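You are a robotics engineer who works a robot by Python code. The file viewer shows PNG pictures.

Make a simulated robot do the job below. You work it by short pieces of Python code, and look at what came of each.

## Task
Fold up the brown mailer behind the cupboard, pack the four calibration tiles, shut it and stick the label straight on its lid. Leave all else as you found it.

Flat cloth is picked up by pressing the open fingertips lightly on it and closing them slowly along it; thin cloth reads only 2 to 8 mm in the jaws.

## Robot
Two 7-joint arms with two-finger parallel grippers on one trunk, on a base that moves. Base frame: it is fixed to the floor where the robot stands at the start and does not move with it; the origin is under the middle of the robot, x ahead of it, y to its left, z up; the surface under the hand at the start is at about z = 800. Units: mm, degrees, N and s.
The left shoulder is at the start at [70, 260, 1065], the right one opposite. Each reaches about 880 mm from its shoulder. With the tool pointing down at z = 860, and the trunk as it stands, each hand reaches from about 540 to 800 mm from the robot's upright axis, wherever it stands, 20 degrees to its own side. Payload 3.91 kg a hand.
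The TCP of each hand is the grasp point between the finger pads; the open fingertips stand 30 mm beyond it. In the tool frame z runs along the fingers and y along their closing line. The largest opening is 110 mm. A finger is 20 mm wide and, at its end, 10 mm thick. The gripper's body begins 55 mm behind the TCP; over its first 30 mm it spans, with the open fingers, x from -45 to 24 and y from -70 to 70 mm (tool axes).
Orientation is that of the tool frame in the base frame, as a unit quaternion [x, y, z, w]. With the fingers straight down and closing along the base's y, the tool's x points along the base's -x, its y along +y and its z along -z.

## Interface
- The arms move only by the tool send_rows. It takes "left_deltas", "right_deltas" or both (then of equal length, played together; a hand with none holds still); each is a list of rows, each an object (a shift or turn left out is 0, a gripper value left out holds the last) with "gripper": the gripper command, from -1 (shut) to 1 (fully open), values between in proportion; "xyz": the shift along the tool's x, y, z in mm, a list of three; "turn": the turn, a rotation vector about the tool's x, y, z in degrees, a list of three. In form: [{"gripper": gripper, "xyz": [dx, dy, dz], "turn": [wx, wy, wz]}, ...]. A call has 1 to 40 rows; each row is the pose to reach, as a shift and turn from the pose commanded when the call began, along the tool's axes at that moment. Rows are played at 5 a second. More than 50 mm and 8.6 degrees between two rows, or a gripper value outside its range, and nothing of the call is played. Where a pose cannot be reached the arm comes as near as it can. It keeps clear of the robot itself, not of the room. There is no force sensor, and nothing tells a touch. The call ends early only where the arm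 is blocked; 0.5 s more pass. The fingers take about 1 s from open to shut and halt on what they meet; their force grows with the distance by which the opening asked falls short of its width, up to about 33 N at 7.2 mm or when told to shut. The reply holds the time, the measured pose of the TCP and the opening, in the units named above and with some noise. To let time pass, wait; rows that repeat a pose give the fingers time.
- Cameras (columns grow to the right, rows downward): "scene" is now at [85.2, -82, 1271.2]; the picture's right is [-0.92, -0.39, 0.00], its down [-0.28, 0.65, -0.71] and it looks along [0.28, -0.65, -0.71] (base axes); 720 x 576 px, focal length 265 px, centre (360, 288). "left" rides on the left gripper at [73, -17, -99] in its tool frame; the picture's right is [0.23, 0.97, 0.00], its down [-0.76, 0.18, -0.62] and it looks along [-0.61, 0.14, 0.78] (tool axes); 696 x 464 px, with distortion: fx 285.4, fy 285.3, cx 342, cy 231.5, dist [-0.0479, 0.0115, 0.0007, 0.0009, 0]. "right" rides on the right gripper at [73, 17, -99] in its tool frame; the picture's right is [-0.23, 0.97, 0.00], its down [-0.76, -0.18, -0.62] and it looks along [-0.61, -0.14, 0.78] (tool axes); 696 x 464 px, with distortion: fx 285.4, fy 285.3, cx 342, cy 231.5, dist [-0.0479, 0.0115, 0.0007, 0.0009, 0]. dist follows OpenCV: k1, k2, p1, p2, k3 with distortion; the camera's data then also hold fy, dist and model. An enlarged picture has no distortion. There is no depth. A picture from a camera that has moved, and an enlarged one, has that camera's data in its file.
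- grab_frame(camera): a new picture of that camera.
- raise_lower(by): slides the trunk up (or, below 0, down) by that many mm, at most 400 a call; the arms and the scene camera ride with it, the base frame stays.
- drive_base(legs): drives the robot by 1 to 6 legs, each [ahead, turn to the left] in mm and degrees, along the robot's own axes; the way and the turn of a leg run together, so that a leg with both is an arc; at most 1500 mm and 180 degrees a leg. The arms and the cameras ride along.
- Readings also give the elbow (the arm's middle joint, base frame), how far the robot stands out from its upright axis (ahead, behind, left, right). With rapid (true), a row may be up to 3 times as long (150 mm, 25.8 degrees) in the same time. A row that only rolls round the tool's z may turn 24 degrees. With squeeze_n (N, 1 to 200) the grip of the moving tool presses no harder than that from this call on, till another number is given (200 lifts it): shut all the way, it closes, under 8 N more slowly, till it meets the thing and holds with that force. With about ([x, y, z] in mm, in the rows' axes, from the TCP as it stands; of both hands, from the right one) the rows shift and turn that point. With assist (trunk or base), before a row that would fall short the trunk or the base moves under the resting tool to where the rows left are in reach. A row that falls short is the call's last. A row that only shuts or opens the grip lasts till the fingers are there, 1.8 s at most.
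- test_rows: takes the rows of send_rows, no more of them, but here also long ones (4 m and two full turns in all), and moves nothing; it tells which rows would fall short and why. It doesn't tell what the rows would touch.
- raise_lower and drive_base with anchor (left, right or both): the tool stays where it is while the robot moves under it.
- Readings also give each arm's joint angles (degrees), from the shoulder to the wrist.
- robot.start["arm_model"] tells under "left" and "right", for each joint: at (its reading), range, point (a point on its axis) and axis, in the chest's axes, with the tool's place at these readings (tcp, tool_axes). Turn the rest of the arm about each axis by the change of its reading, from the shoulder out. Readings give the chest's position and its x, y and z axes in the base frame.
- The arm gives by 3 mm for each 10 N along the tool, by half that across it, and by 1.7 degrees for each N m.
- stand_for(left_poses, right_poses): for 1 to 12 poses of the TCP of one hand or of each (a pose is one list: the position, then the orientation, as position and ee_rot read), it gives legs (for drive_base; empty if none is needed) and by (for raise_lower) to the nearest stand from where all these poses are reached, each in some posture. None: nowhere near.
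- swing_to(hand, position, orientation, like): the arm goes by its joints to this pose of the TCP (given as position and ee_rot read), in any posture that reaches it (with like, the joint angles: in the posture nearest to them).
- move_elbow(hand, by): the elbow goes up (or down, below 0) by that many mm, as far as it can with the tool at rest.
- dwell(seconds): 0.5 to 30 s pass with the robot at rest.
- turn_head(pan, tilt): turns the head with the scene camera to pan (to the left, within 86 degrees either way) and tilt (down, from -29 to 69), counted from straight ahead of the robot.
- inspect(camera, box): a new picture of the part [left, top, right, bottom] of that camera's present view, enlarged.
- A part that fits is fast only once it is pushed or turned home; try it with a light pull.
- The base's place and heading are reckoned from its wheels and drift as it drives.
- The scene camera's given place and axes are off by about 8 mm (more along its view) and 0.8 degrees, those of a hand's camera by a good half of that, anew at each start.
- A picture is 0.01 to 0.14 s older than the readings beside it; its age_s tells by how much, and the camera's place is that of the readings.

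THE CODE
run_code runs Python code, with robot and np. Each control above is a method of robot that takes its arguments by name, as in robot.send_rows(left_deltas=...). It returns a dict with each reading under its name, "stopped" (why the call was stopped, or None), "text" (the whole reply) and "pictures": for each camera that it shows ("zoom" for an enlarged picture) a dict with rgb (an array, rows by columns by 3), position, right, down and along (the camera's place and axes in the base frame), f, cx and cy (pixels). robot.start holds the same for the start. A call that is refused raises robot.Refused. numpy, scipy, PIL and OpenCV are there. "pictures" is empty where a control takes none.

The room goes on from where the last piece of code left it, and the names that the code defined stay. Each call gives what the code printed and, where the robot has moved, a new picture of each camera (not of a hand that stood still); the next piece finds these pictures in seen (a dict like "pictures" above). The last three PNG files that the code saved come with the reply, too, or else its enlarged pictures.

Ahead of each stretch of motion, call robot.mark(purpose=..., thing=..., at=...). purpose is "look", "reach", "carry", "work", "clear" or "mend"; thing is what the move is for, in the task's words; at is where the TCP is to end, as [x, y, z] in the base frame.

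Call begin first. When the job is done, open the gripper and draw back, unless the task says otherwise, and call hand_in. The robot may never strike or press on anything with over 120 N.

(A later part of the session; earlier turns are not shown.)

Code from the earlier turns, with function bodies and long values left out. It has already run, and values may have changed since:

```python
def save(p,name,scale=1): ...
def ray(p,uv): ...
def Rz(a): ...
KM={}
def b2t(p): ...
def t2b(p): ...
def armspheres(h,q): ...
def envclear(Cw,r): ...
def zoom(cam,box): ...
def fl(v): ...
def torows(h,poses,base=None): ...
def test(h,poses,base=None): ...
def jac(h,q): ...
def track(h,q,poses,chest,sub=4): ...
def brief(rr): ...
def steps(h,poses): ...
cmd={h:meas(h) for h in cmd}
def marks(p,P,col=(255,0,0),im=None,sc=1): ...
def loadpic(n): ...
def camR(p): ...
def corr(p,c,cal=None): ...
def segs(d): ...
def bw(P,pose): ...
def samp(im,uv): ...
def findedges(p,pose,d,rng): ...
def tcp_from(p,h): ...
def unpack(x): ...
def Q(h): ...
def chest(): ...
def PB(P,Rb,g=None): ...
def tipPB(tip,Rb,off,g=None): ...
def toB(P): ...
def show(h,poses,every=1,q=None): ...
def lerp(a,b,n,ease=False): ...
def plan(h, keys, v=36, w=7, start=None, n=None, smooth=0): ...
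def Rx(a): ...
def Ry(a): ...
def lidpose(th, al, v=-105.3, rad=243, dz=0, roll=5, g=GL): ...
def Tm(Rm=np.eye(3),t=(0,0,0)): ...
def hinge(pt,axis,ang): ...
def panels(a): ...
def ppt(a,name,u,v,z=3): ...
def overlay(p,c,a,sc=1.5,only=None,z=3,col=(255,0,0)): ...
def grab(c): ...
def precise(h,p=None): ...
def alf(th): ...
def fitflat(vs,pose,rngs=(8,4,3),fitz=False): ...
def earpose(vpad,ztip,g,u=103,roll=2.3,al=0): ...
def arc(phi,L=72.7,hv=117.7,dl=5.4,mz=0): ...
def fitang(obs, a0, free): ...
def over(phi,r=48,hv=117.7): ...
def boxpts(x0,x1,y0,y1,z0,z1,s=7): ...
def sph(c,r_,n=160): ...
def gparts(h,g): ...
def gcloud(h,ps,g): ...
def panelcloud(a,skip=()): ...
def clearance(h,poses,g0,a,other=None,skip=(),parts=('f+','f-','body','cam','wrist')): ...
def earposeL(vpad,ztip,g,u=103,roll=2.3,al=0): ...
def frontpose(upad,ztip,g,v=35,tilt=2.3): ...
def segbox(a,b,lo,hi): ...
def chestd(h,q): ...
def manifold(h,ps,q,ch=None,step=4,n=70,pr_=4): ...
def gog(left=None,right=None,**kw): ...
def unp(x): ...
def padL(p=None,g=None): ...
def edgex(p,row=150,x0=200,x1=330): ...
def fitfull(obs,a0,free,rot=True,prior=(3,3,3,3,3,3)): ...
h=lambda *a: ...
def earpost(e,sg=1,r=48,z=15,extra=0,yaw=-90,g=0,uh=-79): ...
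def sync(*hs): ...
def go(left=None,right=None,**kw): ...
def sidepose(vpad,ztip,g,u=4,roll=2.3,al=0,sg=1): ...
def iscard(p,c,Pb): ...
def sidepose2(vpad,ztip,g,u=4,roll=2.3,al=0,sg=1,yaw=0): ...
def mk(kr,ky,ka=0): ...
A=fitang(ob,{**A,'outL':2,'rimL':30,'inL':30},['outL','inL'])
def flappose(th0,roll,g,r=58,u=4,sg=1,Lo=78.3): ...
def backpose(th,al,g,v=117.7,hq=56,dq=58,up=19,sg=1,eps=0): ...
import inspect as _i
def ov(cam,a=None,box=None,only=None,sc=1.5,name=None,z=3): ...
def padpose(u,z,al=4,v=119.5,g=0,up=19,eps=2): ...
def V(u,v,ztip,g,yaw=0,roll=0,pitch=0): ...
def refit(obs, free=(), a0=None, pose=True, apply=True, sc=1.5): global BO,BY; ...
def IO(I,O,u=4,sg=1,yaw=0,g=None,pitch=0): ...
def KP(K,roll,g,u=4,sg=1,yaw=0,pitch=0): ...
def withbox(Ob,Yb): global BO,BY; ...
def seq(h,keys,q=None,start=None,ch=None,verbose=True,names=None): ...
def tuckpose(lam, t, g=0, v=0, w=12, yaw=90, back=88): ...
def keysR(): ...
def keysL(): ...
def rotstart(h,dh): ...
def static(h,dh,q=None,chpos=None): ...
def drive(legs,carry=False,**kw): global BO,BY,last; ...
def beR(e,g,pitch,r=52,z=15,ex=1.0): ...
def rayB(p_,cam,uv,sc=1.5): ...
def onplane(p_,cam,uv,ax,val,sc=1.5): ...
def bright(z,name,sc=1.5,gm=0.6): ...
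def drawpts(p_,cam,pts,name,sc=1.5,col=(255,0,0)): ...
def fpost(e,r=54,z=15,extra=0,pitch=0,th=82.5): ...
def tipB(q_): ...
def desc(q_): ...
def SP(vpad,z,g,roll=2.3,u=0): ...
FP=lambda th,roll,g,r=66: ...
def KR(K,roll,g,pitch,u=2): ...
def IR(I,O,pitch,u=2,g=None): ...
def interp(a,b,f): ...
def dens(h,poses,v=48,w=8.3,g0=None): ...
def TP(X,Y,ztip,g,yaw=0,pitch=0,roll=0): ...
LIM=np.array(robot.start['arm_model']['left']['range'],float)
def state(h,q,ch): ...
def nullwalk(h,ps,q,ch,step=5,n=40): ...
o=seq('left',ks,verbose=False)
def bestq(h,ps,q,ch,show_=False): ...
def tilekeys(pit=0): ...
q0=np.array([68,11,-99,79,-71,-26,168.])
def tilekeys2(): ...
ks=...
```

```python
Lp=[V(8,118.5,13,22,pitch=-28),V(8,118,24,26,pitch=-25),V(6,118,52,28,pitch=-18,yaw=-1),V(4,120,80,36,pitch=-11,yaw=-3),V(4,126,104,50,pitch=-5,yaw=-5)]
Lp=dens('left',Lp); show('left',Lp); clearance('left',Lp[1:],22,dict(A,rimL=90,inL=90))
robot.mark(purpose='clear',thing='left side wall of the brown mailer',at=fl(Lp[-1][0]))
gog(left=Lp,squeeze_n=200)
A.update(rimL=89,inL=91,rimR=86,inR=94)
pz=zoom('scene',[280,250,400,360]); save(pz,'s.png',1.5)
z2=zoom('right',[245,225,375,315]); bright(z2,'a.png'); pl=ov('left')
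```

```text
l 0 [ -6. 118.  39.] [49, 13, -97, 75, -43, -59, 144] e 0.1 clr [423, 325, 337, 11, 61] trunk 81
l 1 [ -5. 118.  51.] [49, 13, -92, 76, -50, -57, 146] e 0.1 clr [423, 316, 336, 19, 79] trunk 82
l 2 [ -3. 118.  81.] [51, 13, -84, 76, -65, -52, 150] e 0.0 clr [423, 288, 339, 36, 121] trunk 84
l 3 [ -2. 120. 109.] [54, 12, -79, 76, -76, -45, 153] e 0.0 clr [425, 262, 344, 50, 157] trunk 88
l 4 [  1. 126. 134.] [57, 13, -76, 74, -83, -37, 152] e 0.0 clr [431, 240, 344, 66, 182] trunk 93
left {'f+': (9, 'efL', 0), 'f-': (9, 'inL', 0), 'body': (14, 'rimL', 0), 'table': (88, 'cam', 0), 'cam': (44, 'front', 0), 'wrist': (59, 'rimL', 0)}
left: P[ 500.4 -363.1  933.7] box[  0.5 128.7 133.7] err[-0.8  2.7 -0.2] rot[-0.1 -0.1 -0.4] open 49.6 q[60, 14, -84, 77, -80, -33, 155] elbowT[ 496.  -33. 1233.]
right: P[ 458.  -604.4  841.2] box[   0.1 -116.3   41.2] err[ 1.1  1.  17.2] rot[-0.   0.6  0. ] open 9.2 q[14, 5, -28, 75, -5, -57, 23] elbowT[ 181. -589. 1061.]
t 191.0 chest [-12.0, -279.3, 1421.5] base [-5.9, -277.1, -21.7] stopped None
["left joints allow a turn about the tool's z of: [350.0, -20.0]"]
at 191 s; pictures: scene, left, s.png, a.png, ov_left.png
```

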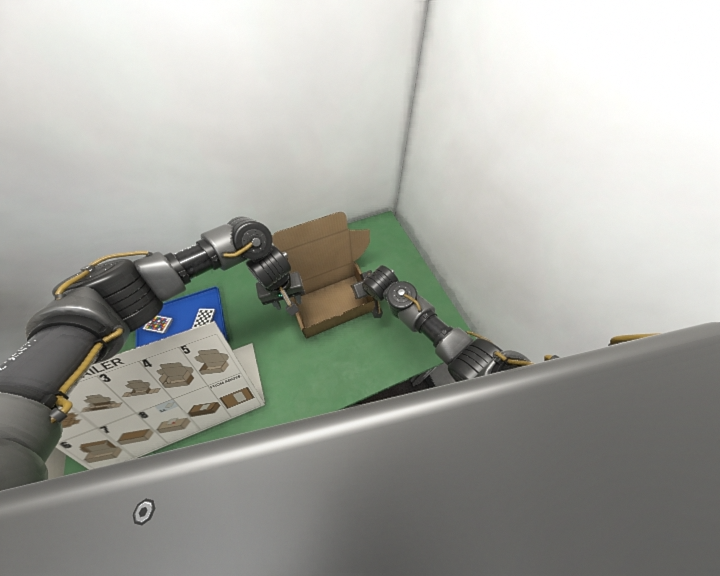

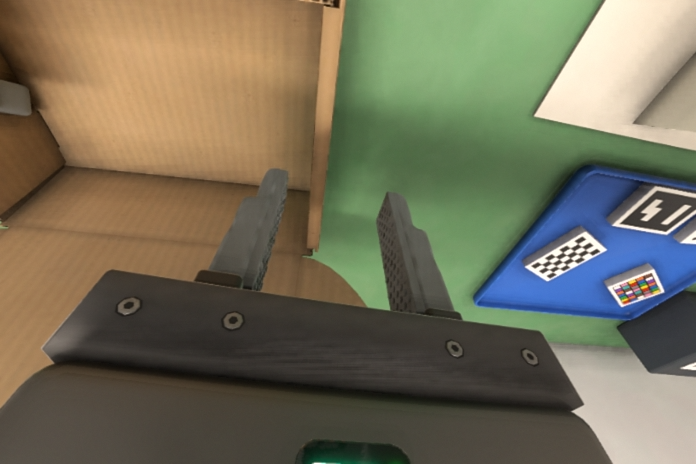

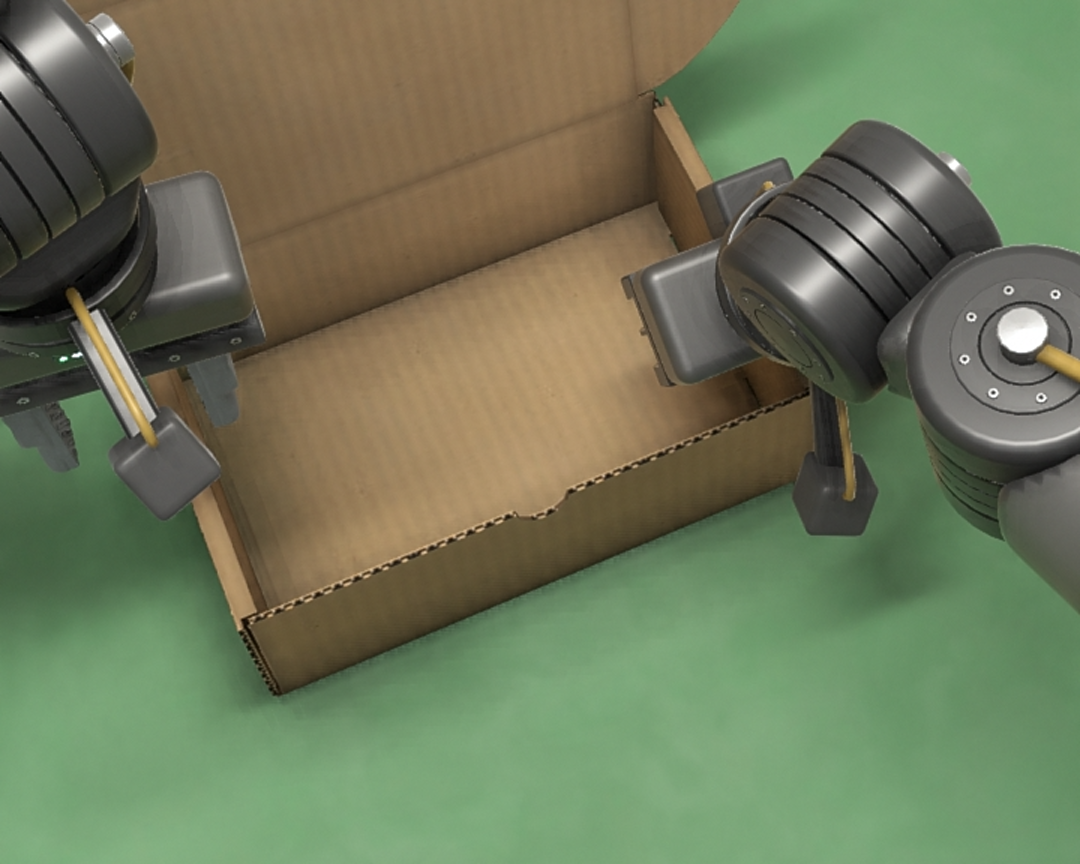

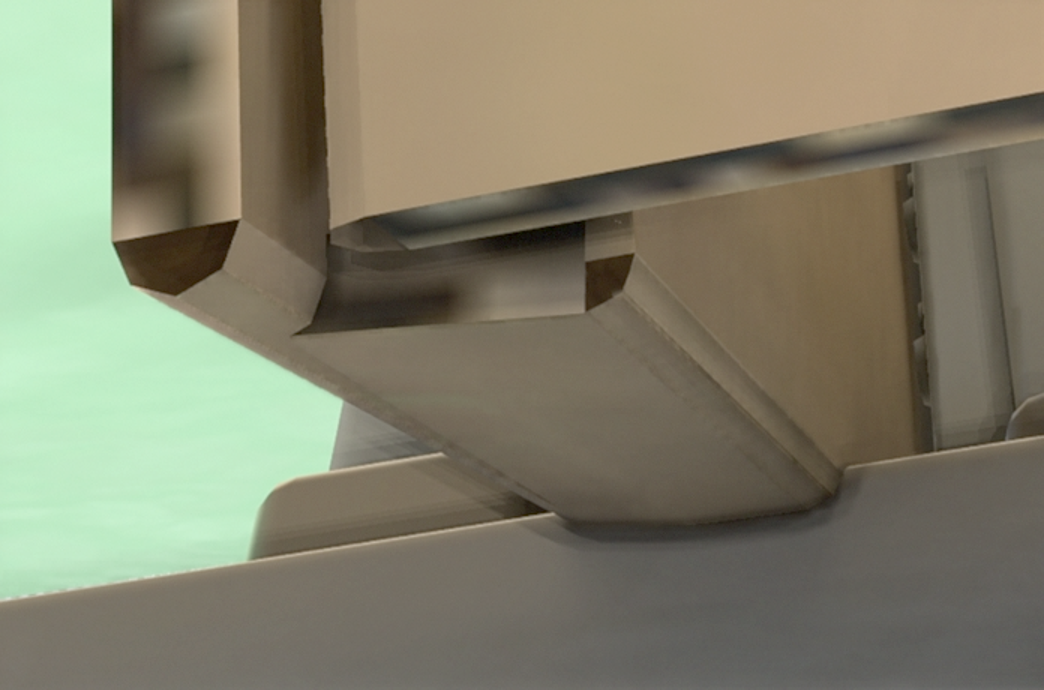

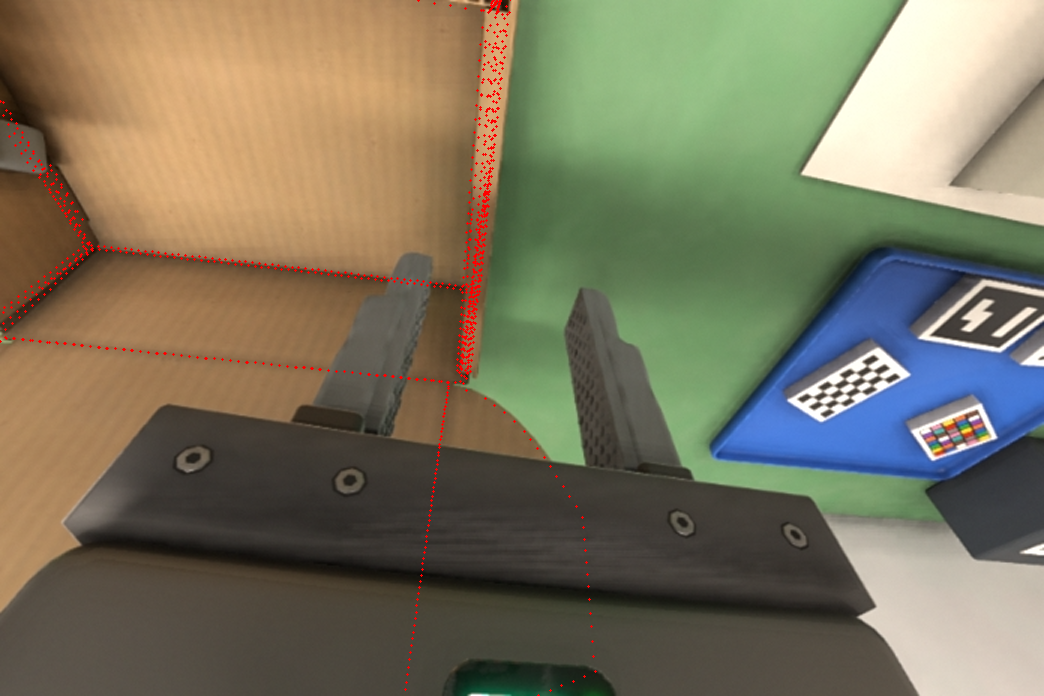

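```python
z1=zoom('left',[5,90,85,180]); bright(z1,'a.png')
zL1=zoom('left',[505,160,696,325]); save(zL1,'b.png',1.5)
zS1=zoom('scene',[128,280,232,352]); save(zS1,'c.png',1.5)
```

```text
at 191 s; pictures: a.png, b.png, c.png
```

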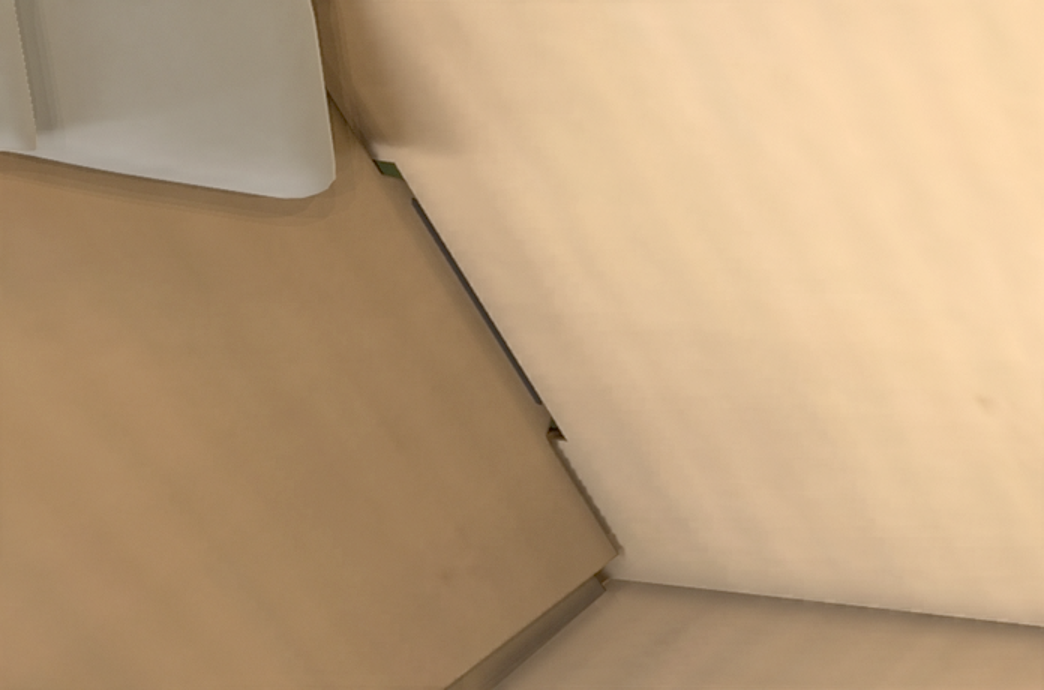

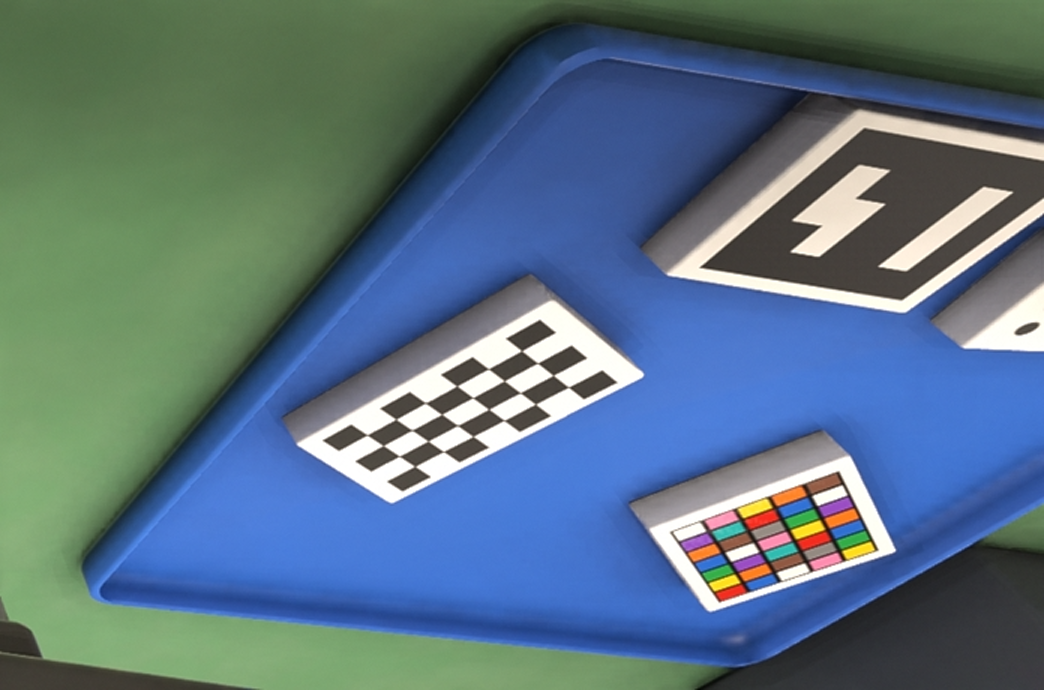

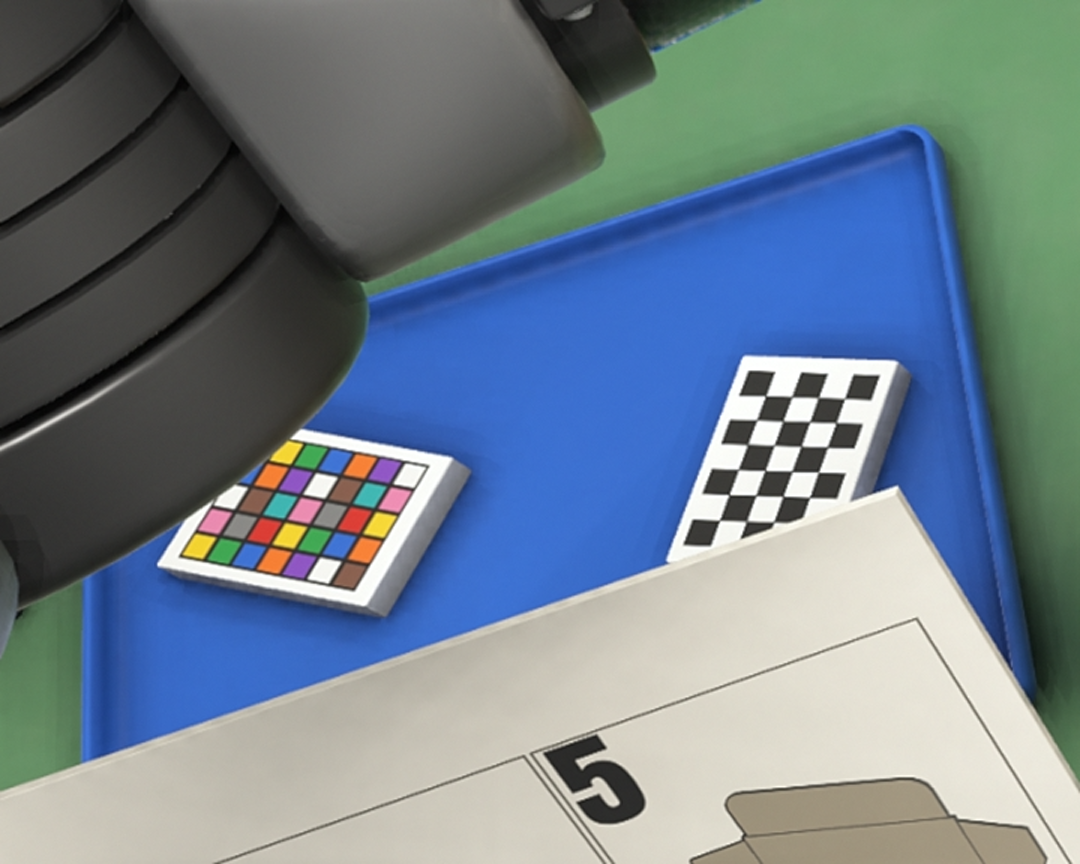

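```python
def rayW(p_,cam,uv,sc=1.5):
    pc=corr(p_,cam); d_=np.array(ray(pc,np.array(uv,float)/sc)).ravel()[-3:]
    return np.array(pc['position'],float),d_/np.linalg.norm(d_)
def tri2(obs):
    M=np.zeros((3,3));b=np.zeros(3);rs=[rayW(*o) for o in obs]
    for o,d_ in rs:
        N=np.eye(3)-np.outer(d_,d_); M+=N; b+=N@o
    X=np.linalg.solve(M,b); return X,max(np.linalg.norm(np.cross(X-o,d_)) for o,d_ in rs)
def atz(p_,cam,uv,z,sc=1.5):
    o,d_=rayW(p_,cam,uv,sc); return o+d_*(z-o[2])/d_[2]
for nm,a,b in (('C',(394,503),(743,355)),('D',(297,445),(897,361)),('B',(643,375),(666,561)),('Dbot',(283,417),(911,373)),('d',(648,528),(452,457)),('a',(849,455),(366,607)),('b',(896,549),(158,565)),('abot',(824,431),(384,617)),('dbot',(628,502),(471,472))):
    X,e=tri2([(zL1,'left',a),(zS1,'scene',b)]); print(nm,b2t(X).round(1),round(e,1))
for nm,pts in (('chk',((550,295),(643,375),(394,503),(297,445))),('col',((849,455),(896,549),(709,612),(648,528))),('aru',((858,108),(901,312),(665,274)))):
    Xs=np.array([b2t(atz(zL1,'left',uv,816)) for uv in pts]); print(nm,Xs.round(1).tolist(),[round(np.linalg.norm(Xs[i]-Xs[i-1]),1) for i in range(len(Xs))])
```

```text
C [712.2  26.9 817.1] 0.9
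D [692.2 -17.6 816.4] 0.5
B [650.4  56.4 815.7] 0.6
Dbot [692.2 -17.4 806.5] 1.0
d [711.8 114.6 815.7] 0.7
a [669.8 141.1 816. ] 0.5
b [707.7 198.5 816.6] 0.9
abot [670.1 141.4 807. ] 0.6
dbot [711.2 114.6 806. ] 0.5
chk [[627.4, 9.0, 816.0], [649.4, 55.6, 816.0], [712.3, 28.3, 816.0], [692.1, -17.2, 816.0]] [np.float64(69.7), np.float64(51.5), np.float64(68.6), np.float64(49.8)]
col [[669.2, 140.9, 816.0], [707.1, 199.1, 816.0], [749.6, 173.3, 816.0], [710.5, 113.7, 816.0]] [np.float64(49.4), np.float64(69.5), np.float64(49.8), np.float64(71.3)]
aru [[566.9, 32.1, 816.0], [617.8, 100.2, 816.0], [616.4, 31.3, 816.0]] [np.float64(49.4), np.float64(85.0), np.float64(69.0)]
at 191 s; pictures: none, as the robot has not moved
```

```python
robot.mark(purpose='reach',thing='checkerboard calibration tile',at=fl(TP(670,19,808,70,yaw=-24.6,pitch=-18)[0]))
rr=robot.move_elbow(hand='left',by=45); last=rr; brief(rr)
z2=zoom('right',[245,225,375,315]); bright(z2,'a.png')
precise('left'); precise('right')
```

```text
left: P[ 500.4 -363.5  933.6] box[  0.6 128.3 133.6] err[-0.8  2.3 -0.3] rot[ 0.  -0.  -0.4] open 49.6 q[69, 13, -102, 80, -69, -22, 162] elbowT[ 517.  -43. 1280.]
right: P[ 458.  -604.4  841.1] box[   0.1 -116.3   41.1] err[ 1.1  1.  17.1] rot[-0.   0.6  0. ] open 9.2 q[14, 5, -28, 75, -5, -57, 23] elbowT[ 180. -587. 1064.]
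t 191.9 chest [-10.8, -278.3, 1421.9] base [-5.9, -277.1, -21.7] stopped None
left true-cmd (box) [-1.26, 3.37, -1.28] rot [-0.01, -0.12, -0.25] box [  0.1 129.4 132.6]
right true-cmd (box) [0.32, 1.57, 15.81] rot [-0.11, 0.67, -0.02] box [  -0.7 -115.7   39.8]
at 192 s; pictures: scene, a.png
```

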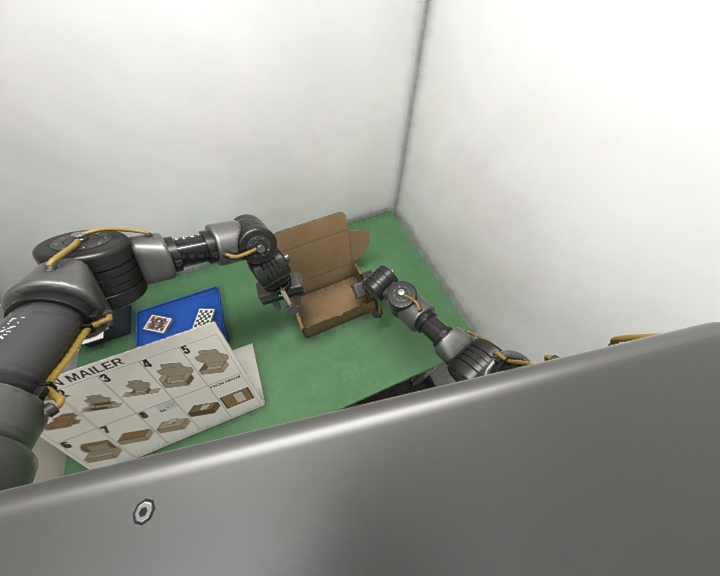

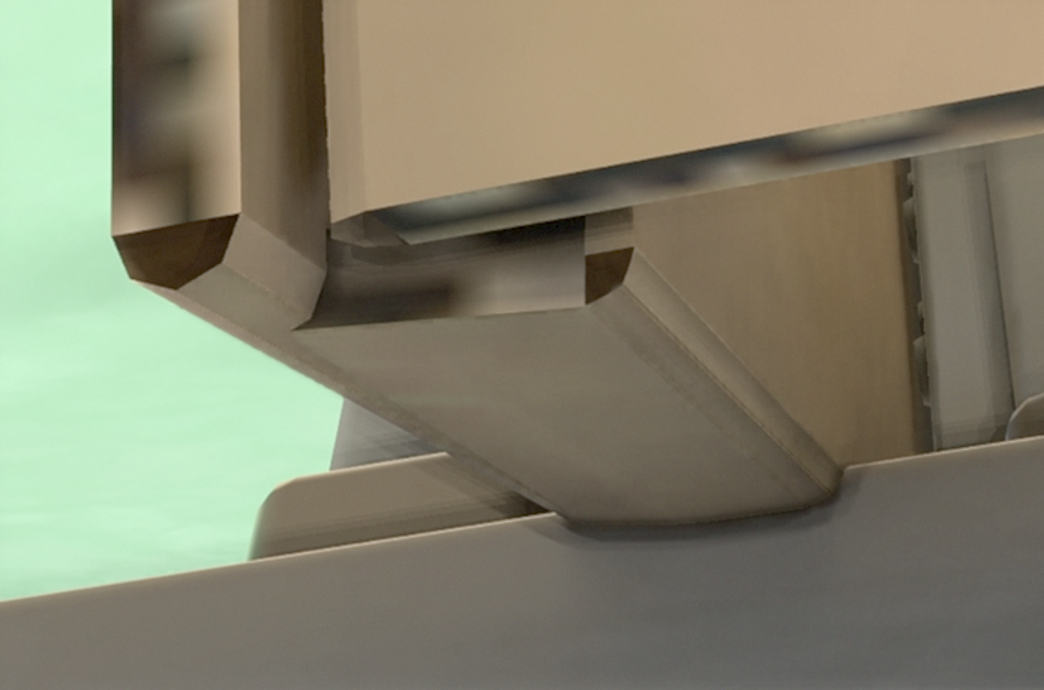

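```python
ks=[TP(590,-190,900,60,yaw=-8,pitch=-5),TP(628,-100,897,68,yaw=-16,pitch=-9),TP(664,12,893,70,yaw=-24.6,pitch=-16)]
Lp=plan('left',ks,v=42,w=7,smooth=1)
show('left',Lp); clearance('left',Lp,50,A)
gog(left=Lp)
pl=grab('left'); save(pl,'l.png',1.5)
z2=zoom('right',[245,225,375,315]); bright(z2,'a.png')
```

```text
l 0 [ 16. 164. 132.] [69, 18, -102, 82, -67, -22, 157] e 0.0 clr [470, 242, 317, 88, 180] trunk 116
l 1 [ 31. 203. 130.] [70, 23, -103, 83, -65, -21, 150] e 0.0 clr [508, 231, 285, 57, 178] trunk 126
l 2 [ 47. 241. 128.] [70, 28, -105, 84, -61, -21, 143] e 0.0 clr [546, 225, 254, 33, 175] trunk 135
l 3 [ 62. 279. 127.] [71, 32, -106, 84, -57, -21, 135] e 0.0 clr [585, 219, 224, 33, 173] trunk 144
l 4 [ 76. 318. 125.] [71, 37, -108, 84, -53, -21, 127] e 0.0 clr [624, 212, 196, 44, 170] trunk 153
l 5 [ 89. 357. 124.] [71, 41, -110, 84, -48, -21, 119] e 0.1 clr [664, 202, 169, 55, 167] trunk 161
l 6 [101. 396. 122.] [71, 45, -111, 83, -43, -21, 110] e 0.1 clr [705, 193, 145, 65, 164] trunk 168
left {'f+': (63, 'dfL', 0), 'f-': (24, 'rimL', 0), 'body': (32, 'dfL', 1), 'table': (162, 'body', 6), 'cam': (131, 'dfL', 2), 'wrist': (67, 'dfL', 1)}
left: P[ 647.5 -116.1  922.9] box[103.2 397.2 122.9] err[2.  1.  1.1] rot[ 0.2  0.  -0.3] open 69.2 q[71, 45, -111, 82, -43, -20, 109] elbowT[ 471.  165. 1315.]
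right: P[ 458.  -604.4  840.9] box[   0.1 -116.3   40.9] err[ 1.1  1.  16.9] rot[-0.1  0.9  0. ] open 9.2 q[14, 5, -28, 75, -6, -57, 23] elbowT[ 184. -583. 1058.]
t 194.0 chest [-11.3, -279.2, 1420.8] base [-5.9, -277.1, -21.7] stopped None
["left joints allow a turn about the tool's z of: [290.0, -70.0]"]
at 194 s; pictures: scene, left, l.png, a.png
```

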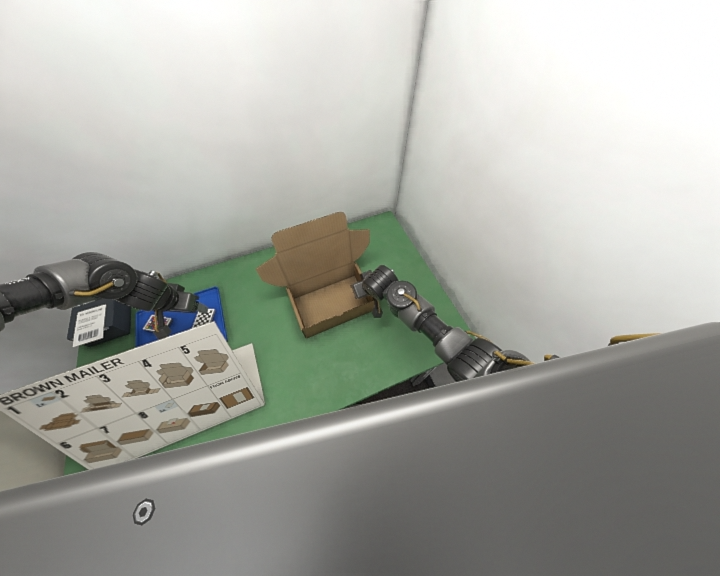

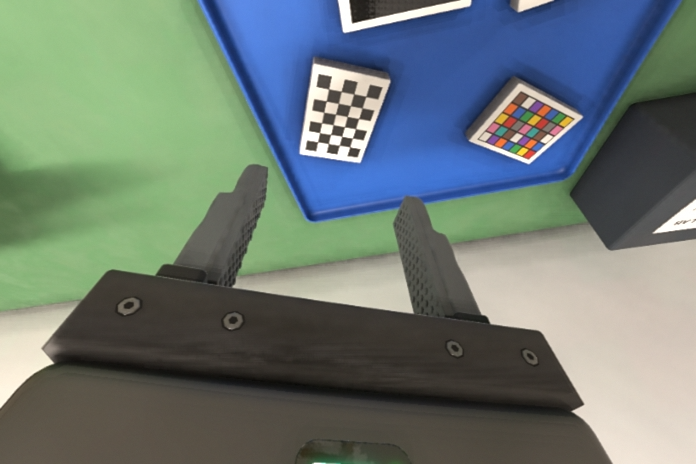

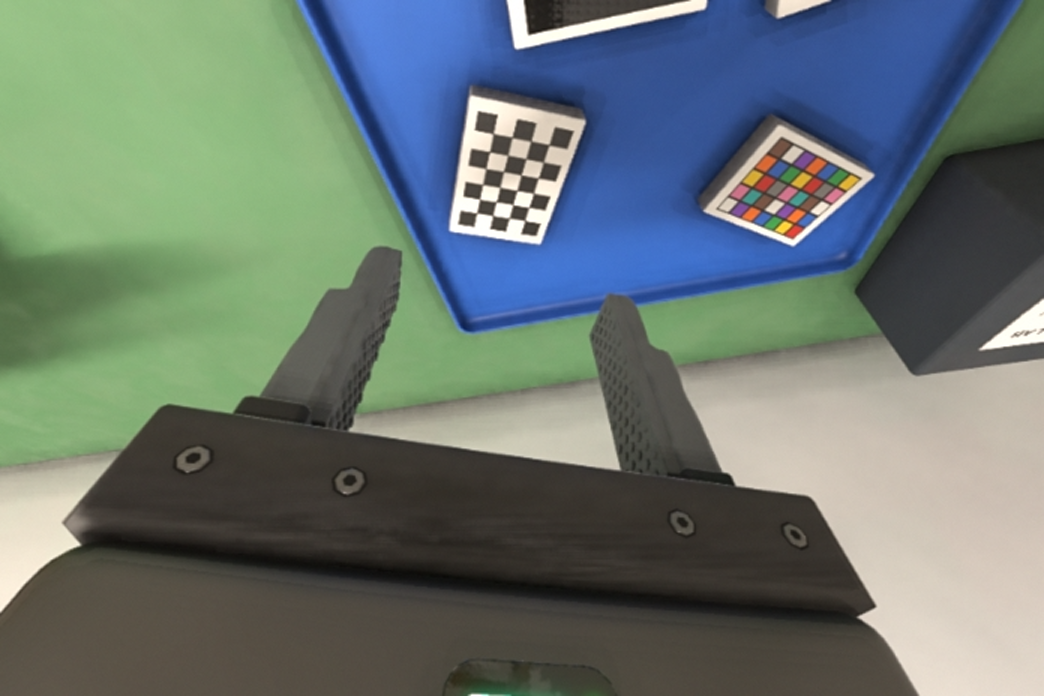

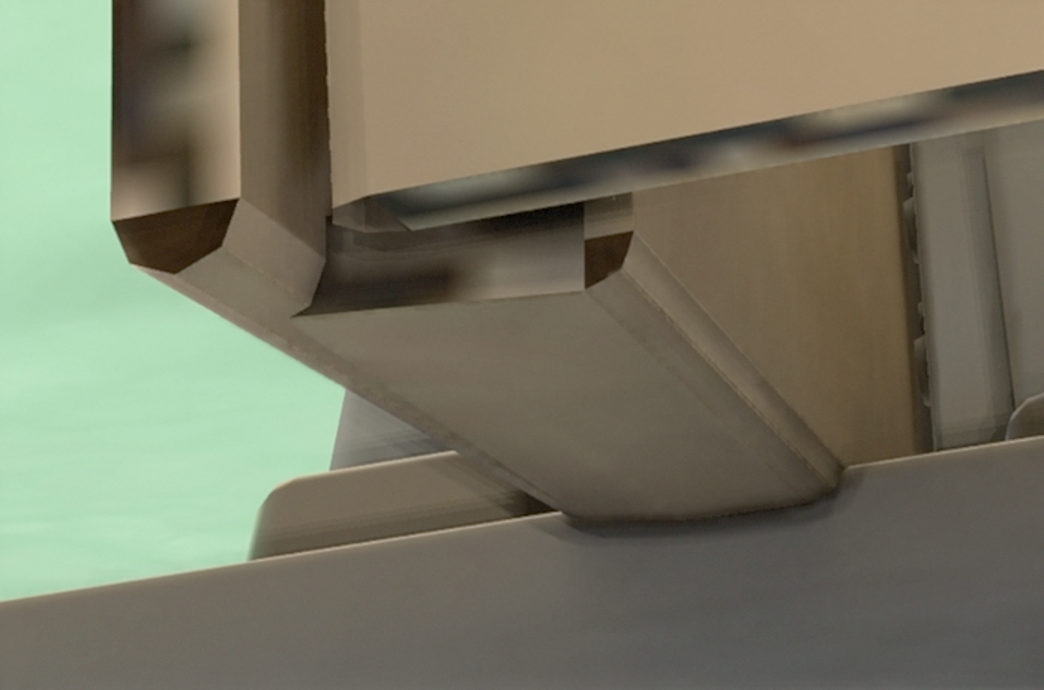

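```python
save(grab('scene'),'s.png',1.5)
save(grab('left'),'l.png',1.5)
save(grab('right'),'r.png',1.5)
```

```text
at 194 s; pictures: s.png, l.png, r.png
```

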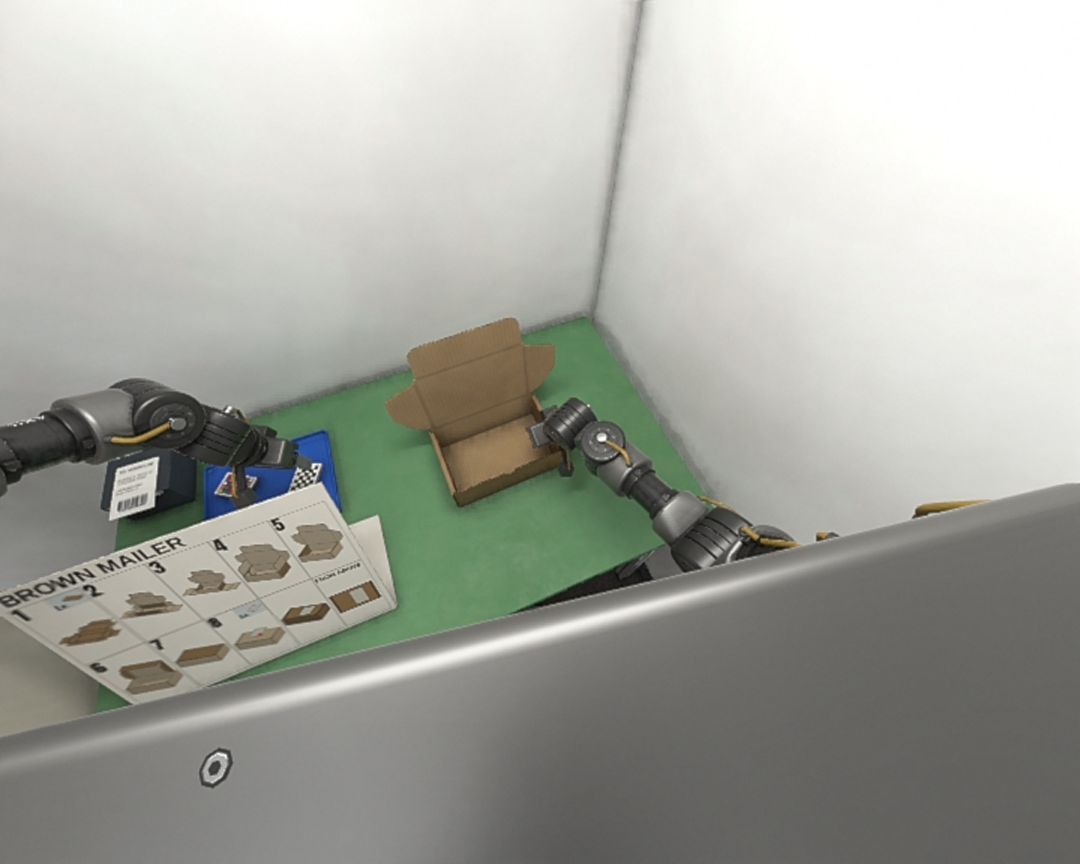

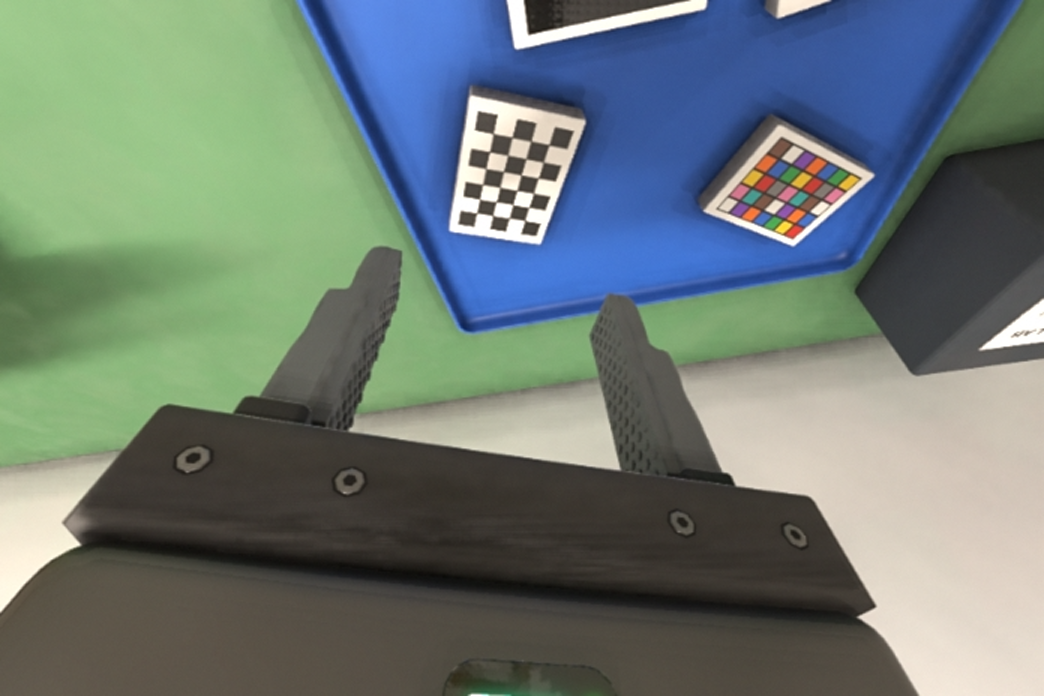

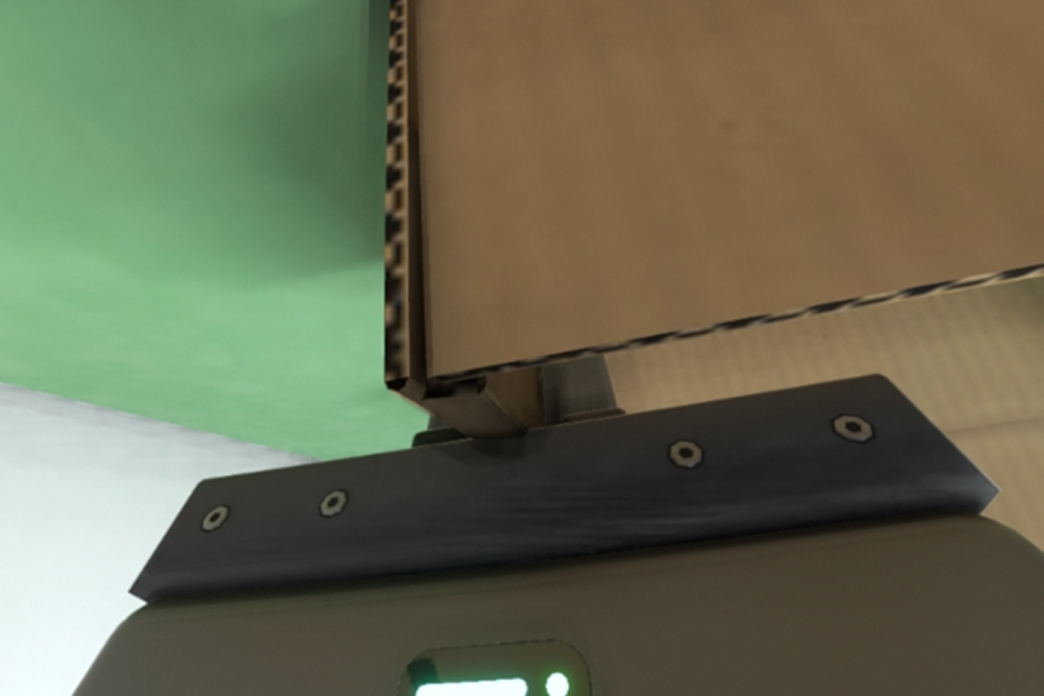

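```python
brief(last)
keys=[V(13,-117.3,13,20,pitch=-29),V(12,-117.3,24,26,pitch=-27),V(12,-117.3,52,28,pitch=-20),V(12,-117.3,80,28,pitch=-14),V(12,-122,104,28,pitch=-10),V(20,-190,112,28,pitch=-10)]
seq('right',keys)
ps=dens('right',keys,g0=8)
clearance('right',ps[2:],28,A)
print(test('right',ps))
```

```text
left: P[ 647.5 -116.1  922.9] box[103.2 397.2 122.9] err[2.  1.  1.1] rot[ 0.2  0.  -0.3] open 69.2 q[71, 45, -111, 82, -43, -20, 109] elbowT[ 471.  165. 1315.]
right: P[ 458.  -604.4  840.9] box[   0.1 -116.3   40.9] err[ 1.1  1.  16.9] rot[-0.1  0.9  0. ] open 9.2 q[14, 5, -28, 75, -6, -57, 23] elbowT[ 184. -583. 1058.]
t 194.0 chest [-11.3, -279.2, 1420.8] base [-5.9, -277.1, -21.7] stopped None
["left joints allow a turn about the tool's z of: [290.0, -70.0]"]
r 0 [14, 5, -28, 75, -6, -57, 23] e 0.0 wall 97 back 315 cup 821 board 335 table 50 trunk 54
r 1 [14, 5, -26, 77, -8, -62, 23] e 0.0 wall 98 back 313 cup 821 board 334 table 66 trunk 52
r 2 [17, 1, -19, 79, -15, -74, 23] e 0.0 wall 107 back 299 cup 821 board 333 table 96 trunk 43
r 3 [19, -3, -14, 80, -18, -85, 21] e 0.1 wall 126 back 288 cup 821 board 331 table 137 trunk 33
r 4 [22, -5, -9, 81, -20, -93, 19] e 0.0 wall 142 back 280 cup 823 board 333 table 169 trunk 27
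r 5 [24, -3, 0, 79, -23, -94, 12] e 0.0 wall 113 back 270 cup 853 board 368 table 185 trunk 30
right {'f+': (11, 'inR', 1), 'f-': (10, 'outR', 0), 'body': (46, 'rimR', 0), 'table': (124, 'body', 0), 'cam': (62, 'front', 0), 'wrist': (77, 'tuck', 2)}
every row is in reach
at 194 s; pictures: scene
```

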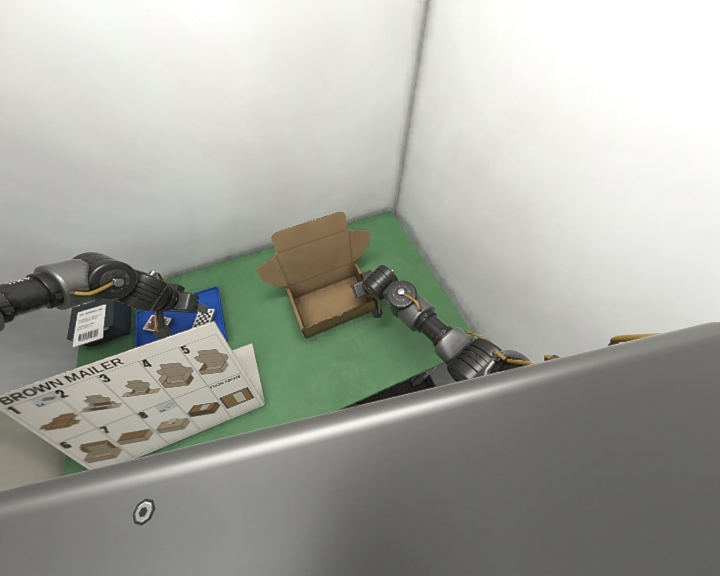

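```python
robot.mark(purpose='clear',thing='right side wall of the mailer',at=fl(V(20,-205,125,28,pitch=-10)[0]))
ps=[V(14,-117.3,-1,24,pitch=-30),V(14,-117.3,4,24,pitch=-30),V(13,-117.3,13,24,pitch=-29),V(12,-117.3,26,26,pitch=-27),V(12,-117.3,52,28,pitch=-20),V(12,-117.3,80,28,pitch=-14),V(12,-124,106,28,pitch=-10),V(14,-150,120,20,pitch=-10),V(18,-182,125,10,pitch=-10),V(20,-205,125,0,pitch=-10)]
rr=gog(right=ps,squeeze_n=200)
z_=ov('scene',box=[250,200,420,360])
```

```text
left: P[ 650.7 -116.3  920. ] box[106.4 397.5 120. ] err[ 5.2  1.3 -1.8] rot[ 0.1  0.4 -0.4] open 69.2 q[71, 45, -111, 82, -43, -20, 109] elbowT[ 471.  165. 1315.]
right: P[ 456.8 -693.8  955.9] box[  14.2 -204.6  155.9] err[-0.6  0.4  1.4] rot[ 0.2 -0.1  0.1] open 0.1 q[24, -4, 4, 82, -23, -96, 8] elbowT[ 250. -553. 1089.]
t 197.1 chest [-6.9, -280.3, 1421.5] base [-5.9, -277.1, -21.7] stopped None
["right joints allow a turn about the tool's z of: [250.0, -230.0]"]
at 197 s; pictures: scene, right, ov_scene.png
```

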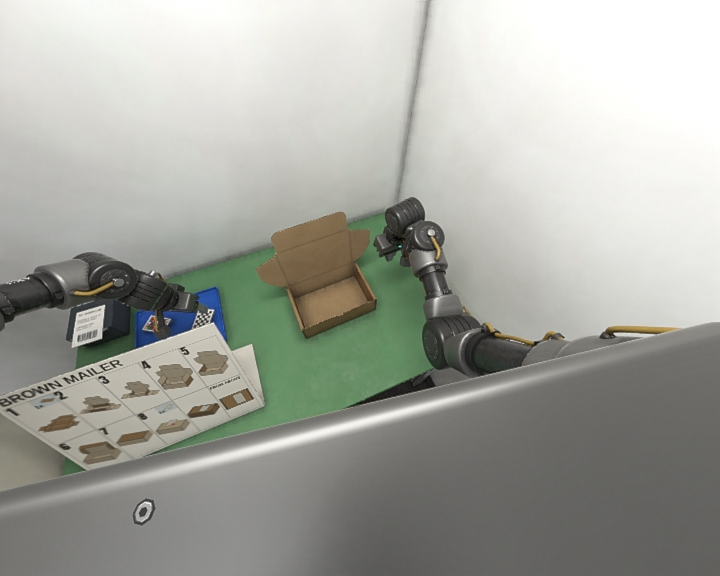

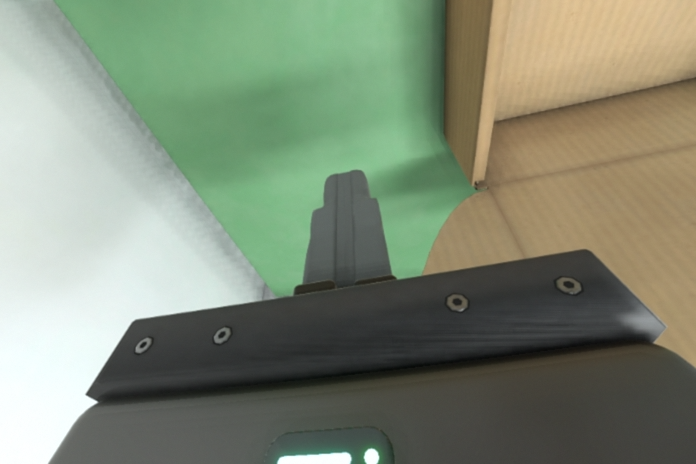

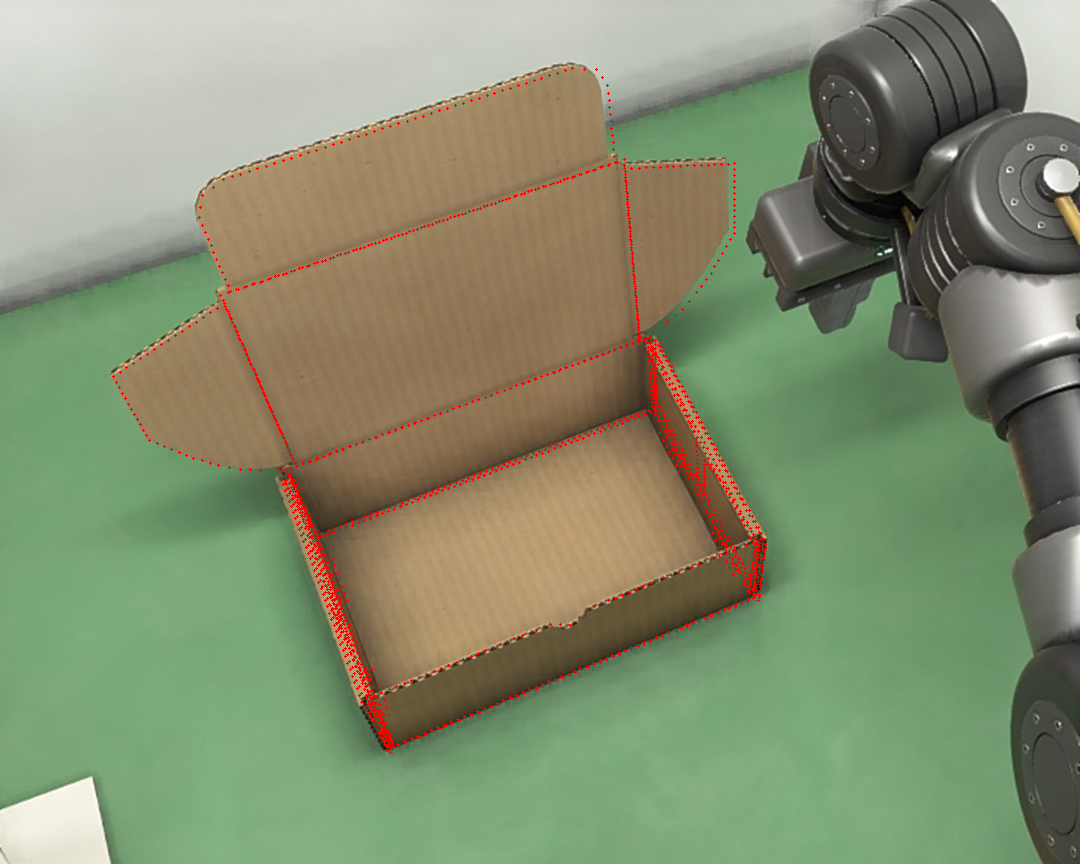

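```python
z1=zoom('scene',[335,255,390,315]); bright(z1,'a.png',1.3,0.6)
pl=grab('left'); save(pl,'l.png',1.5)
z2=zoom('left',[280,30,620,200]); save(z2,'z.png',1.5)
```

```text
at 197 s; pictures: a.png, l.png, z.png
```

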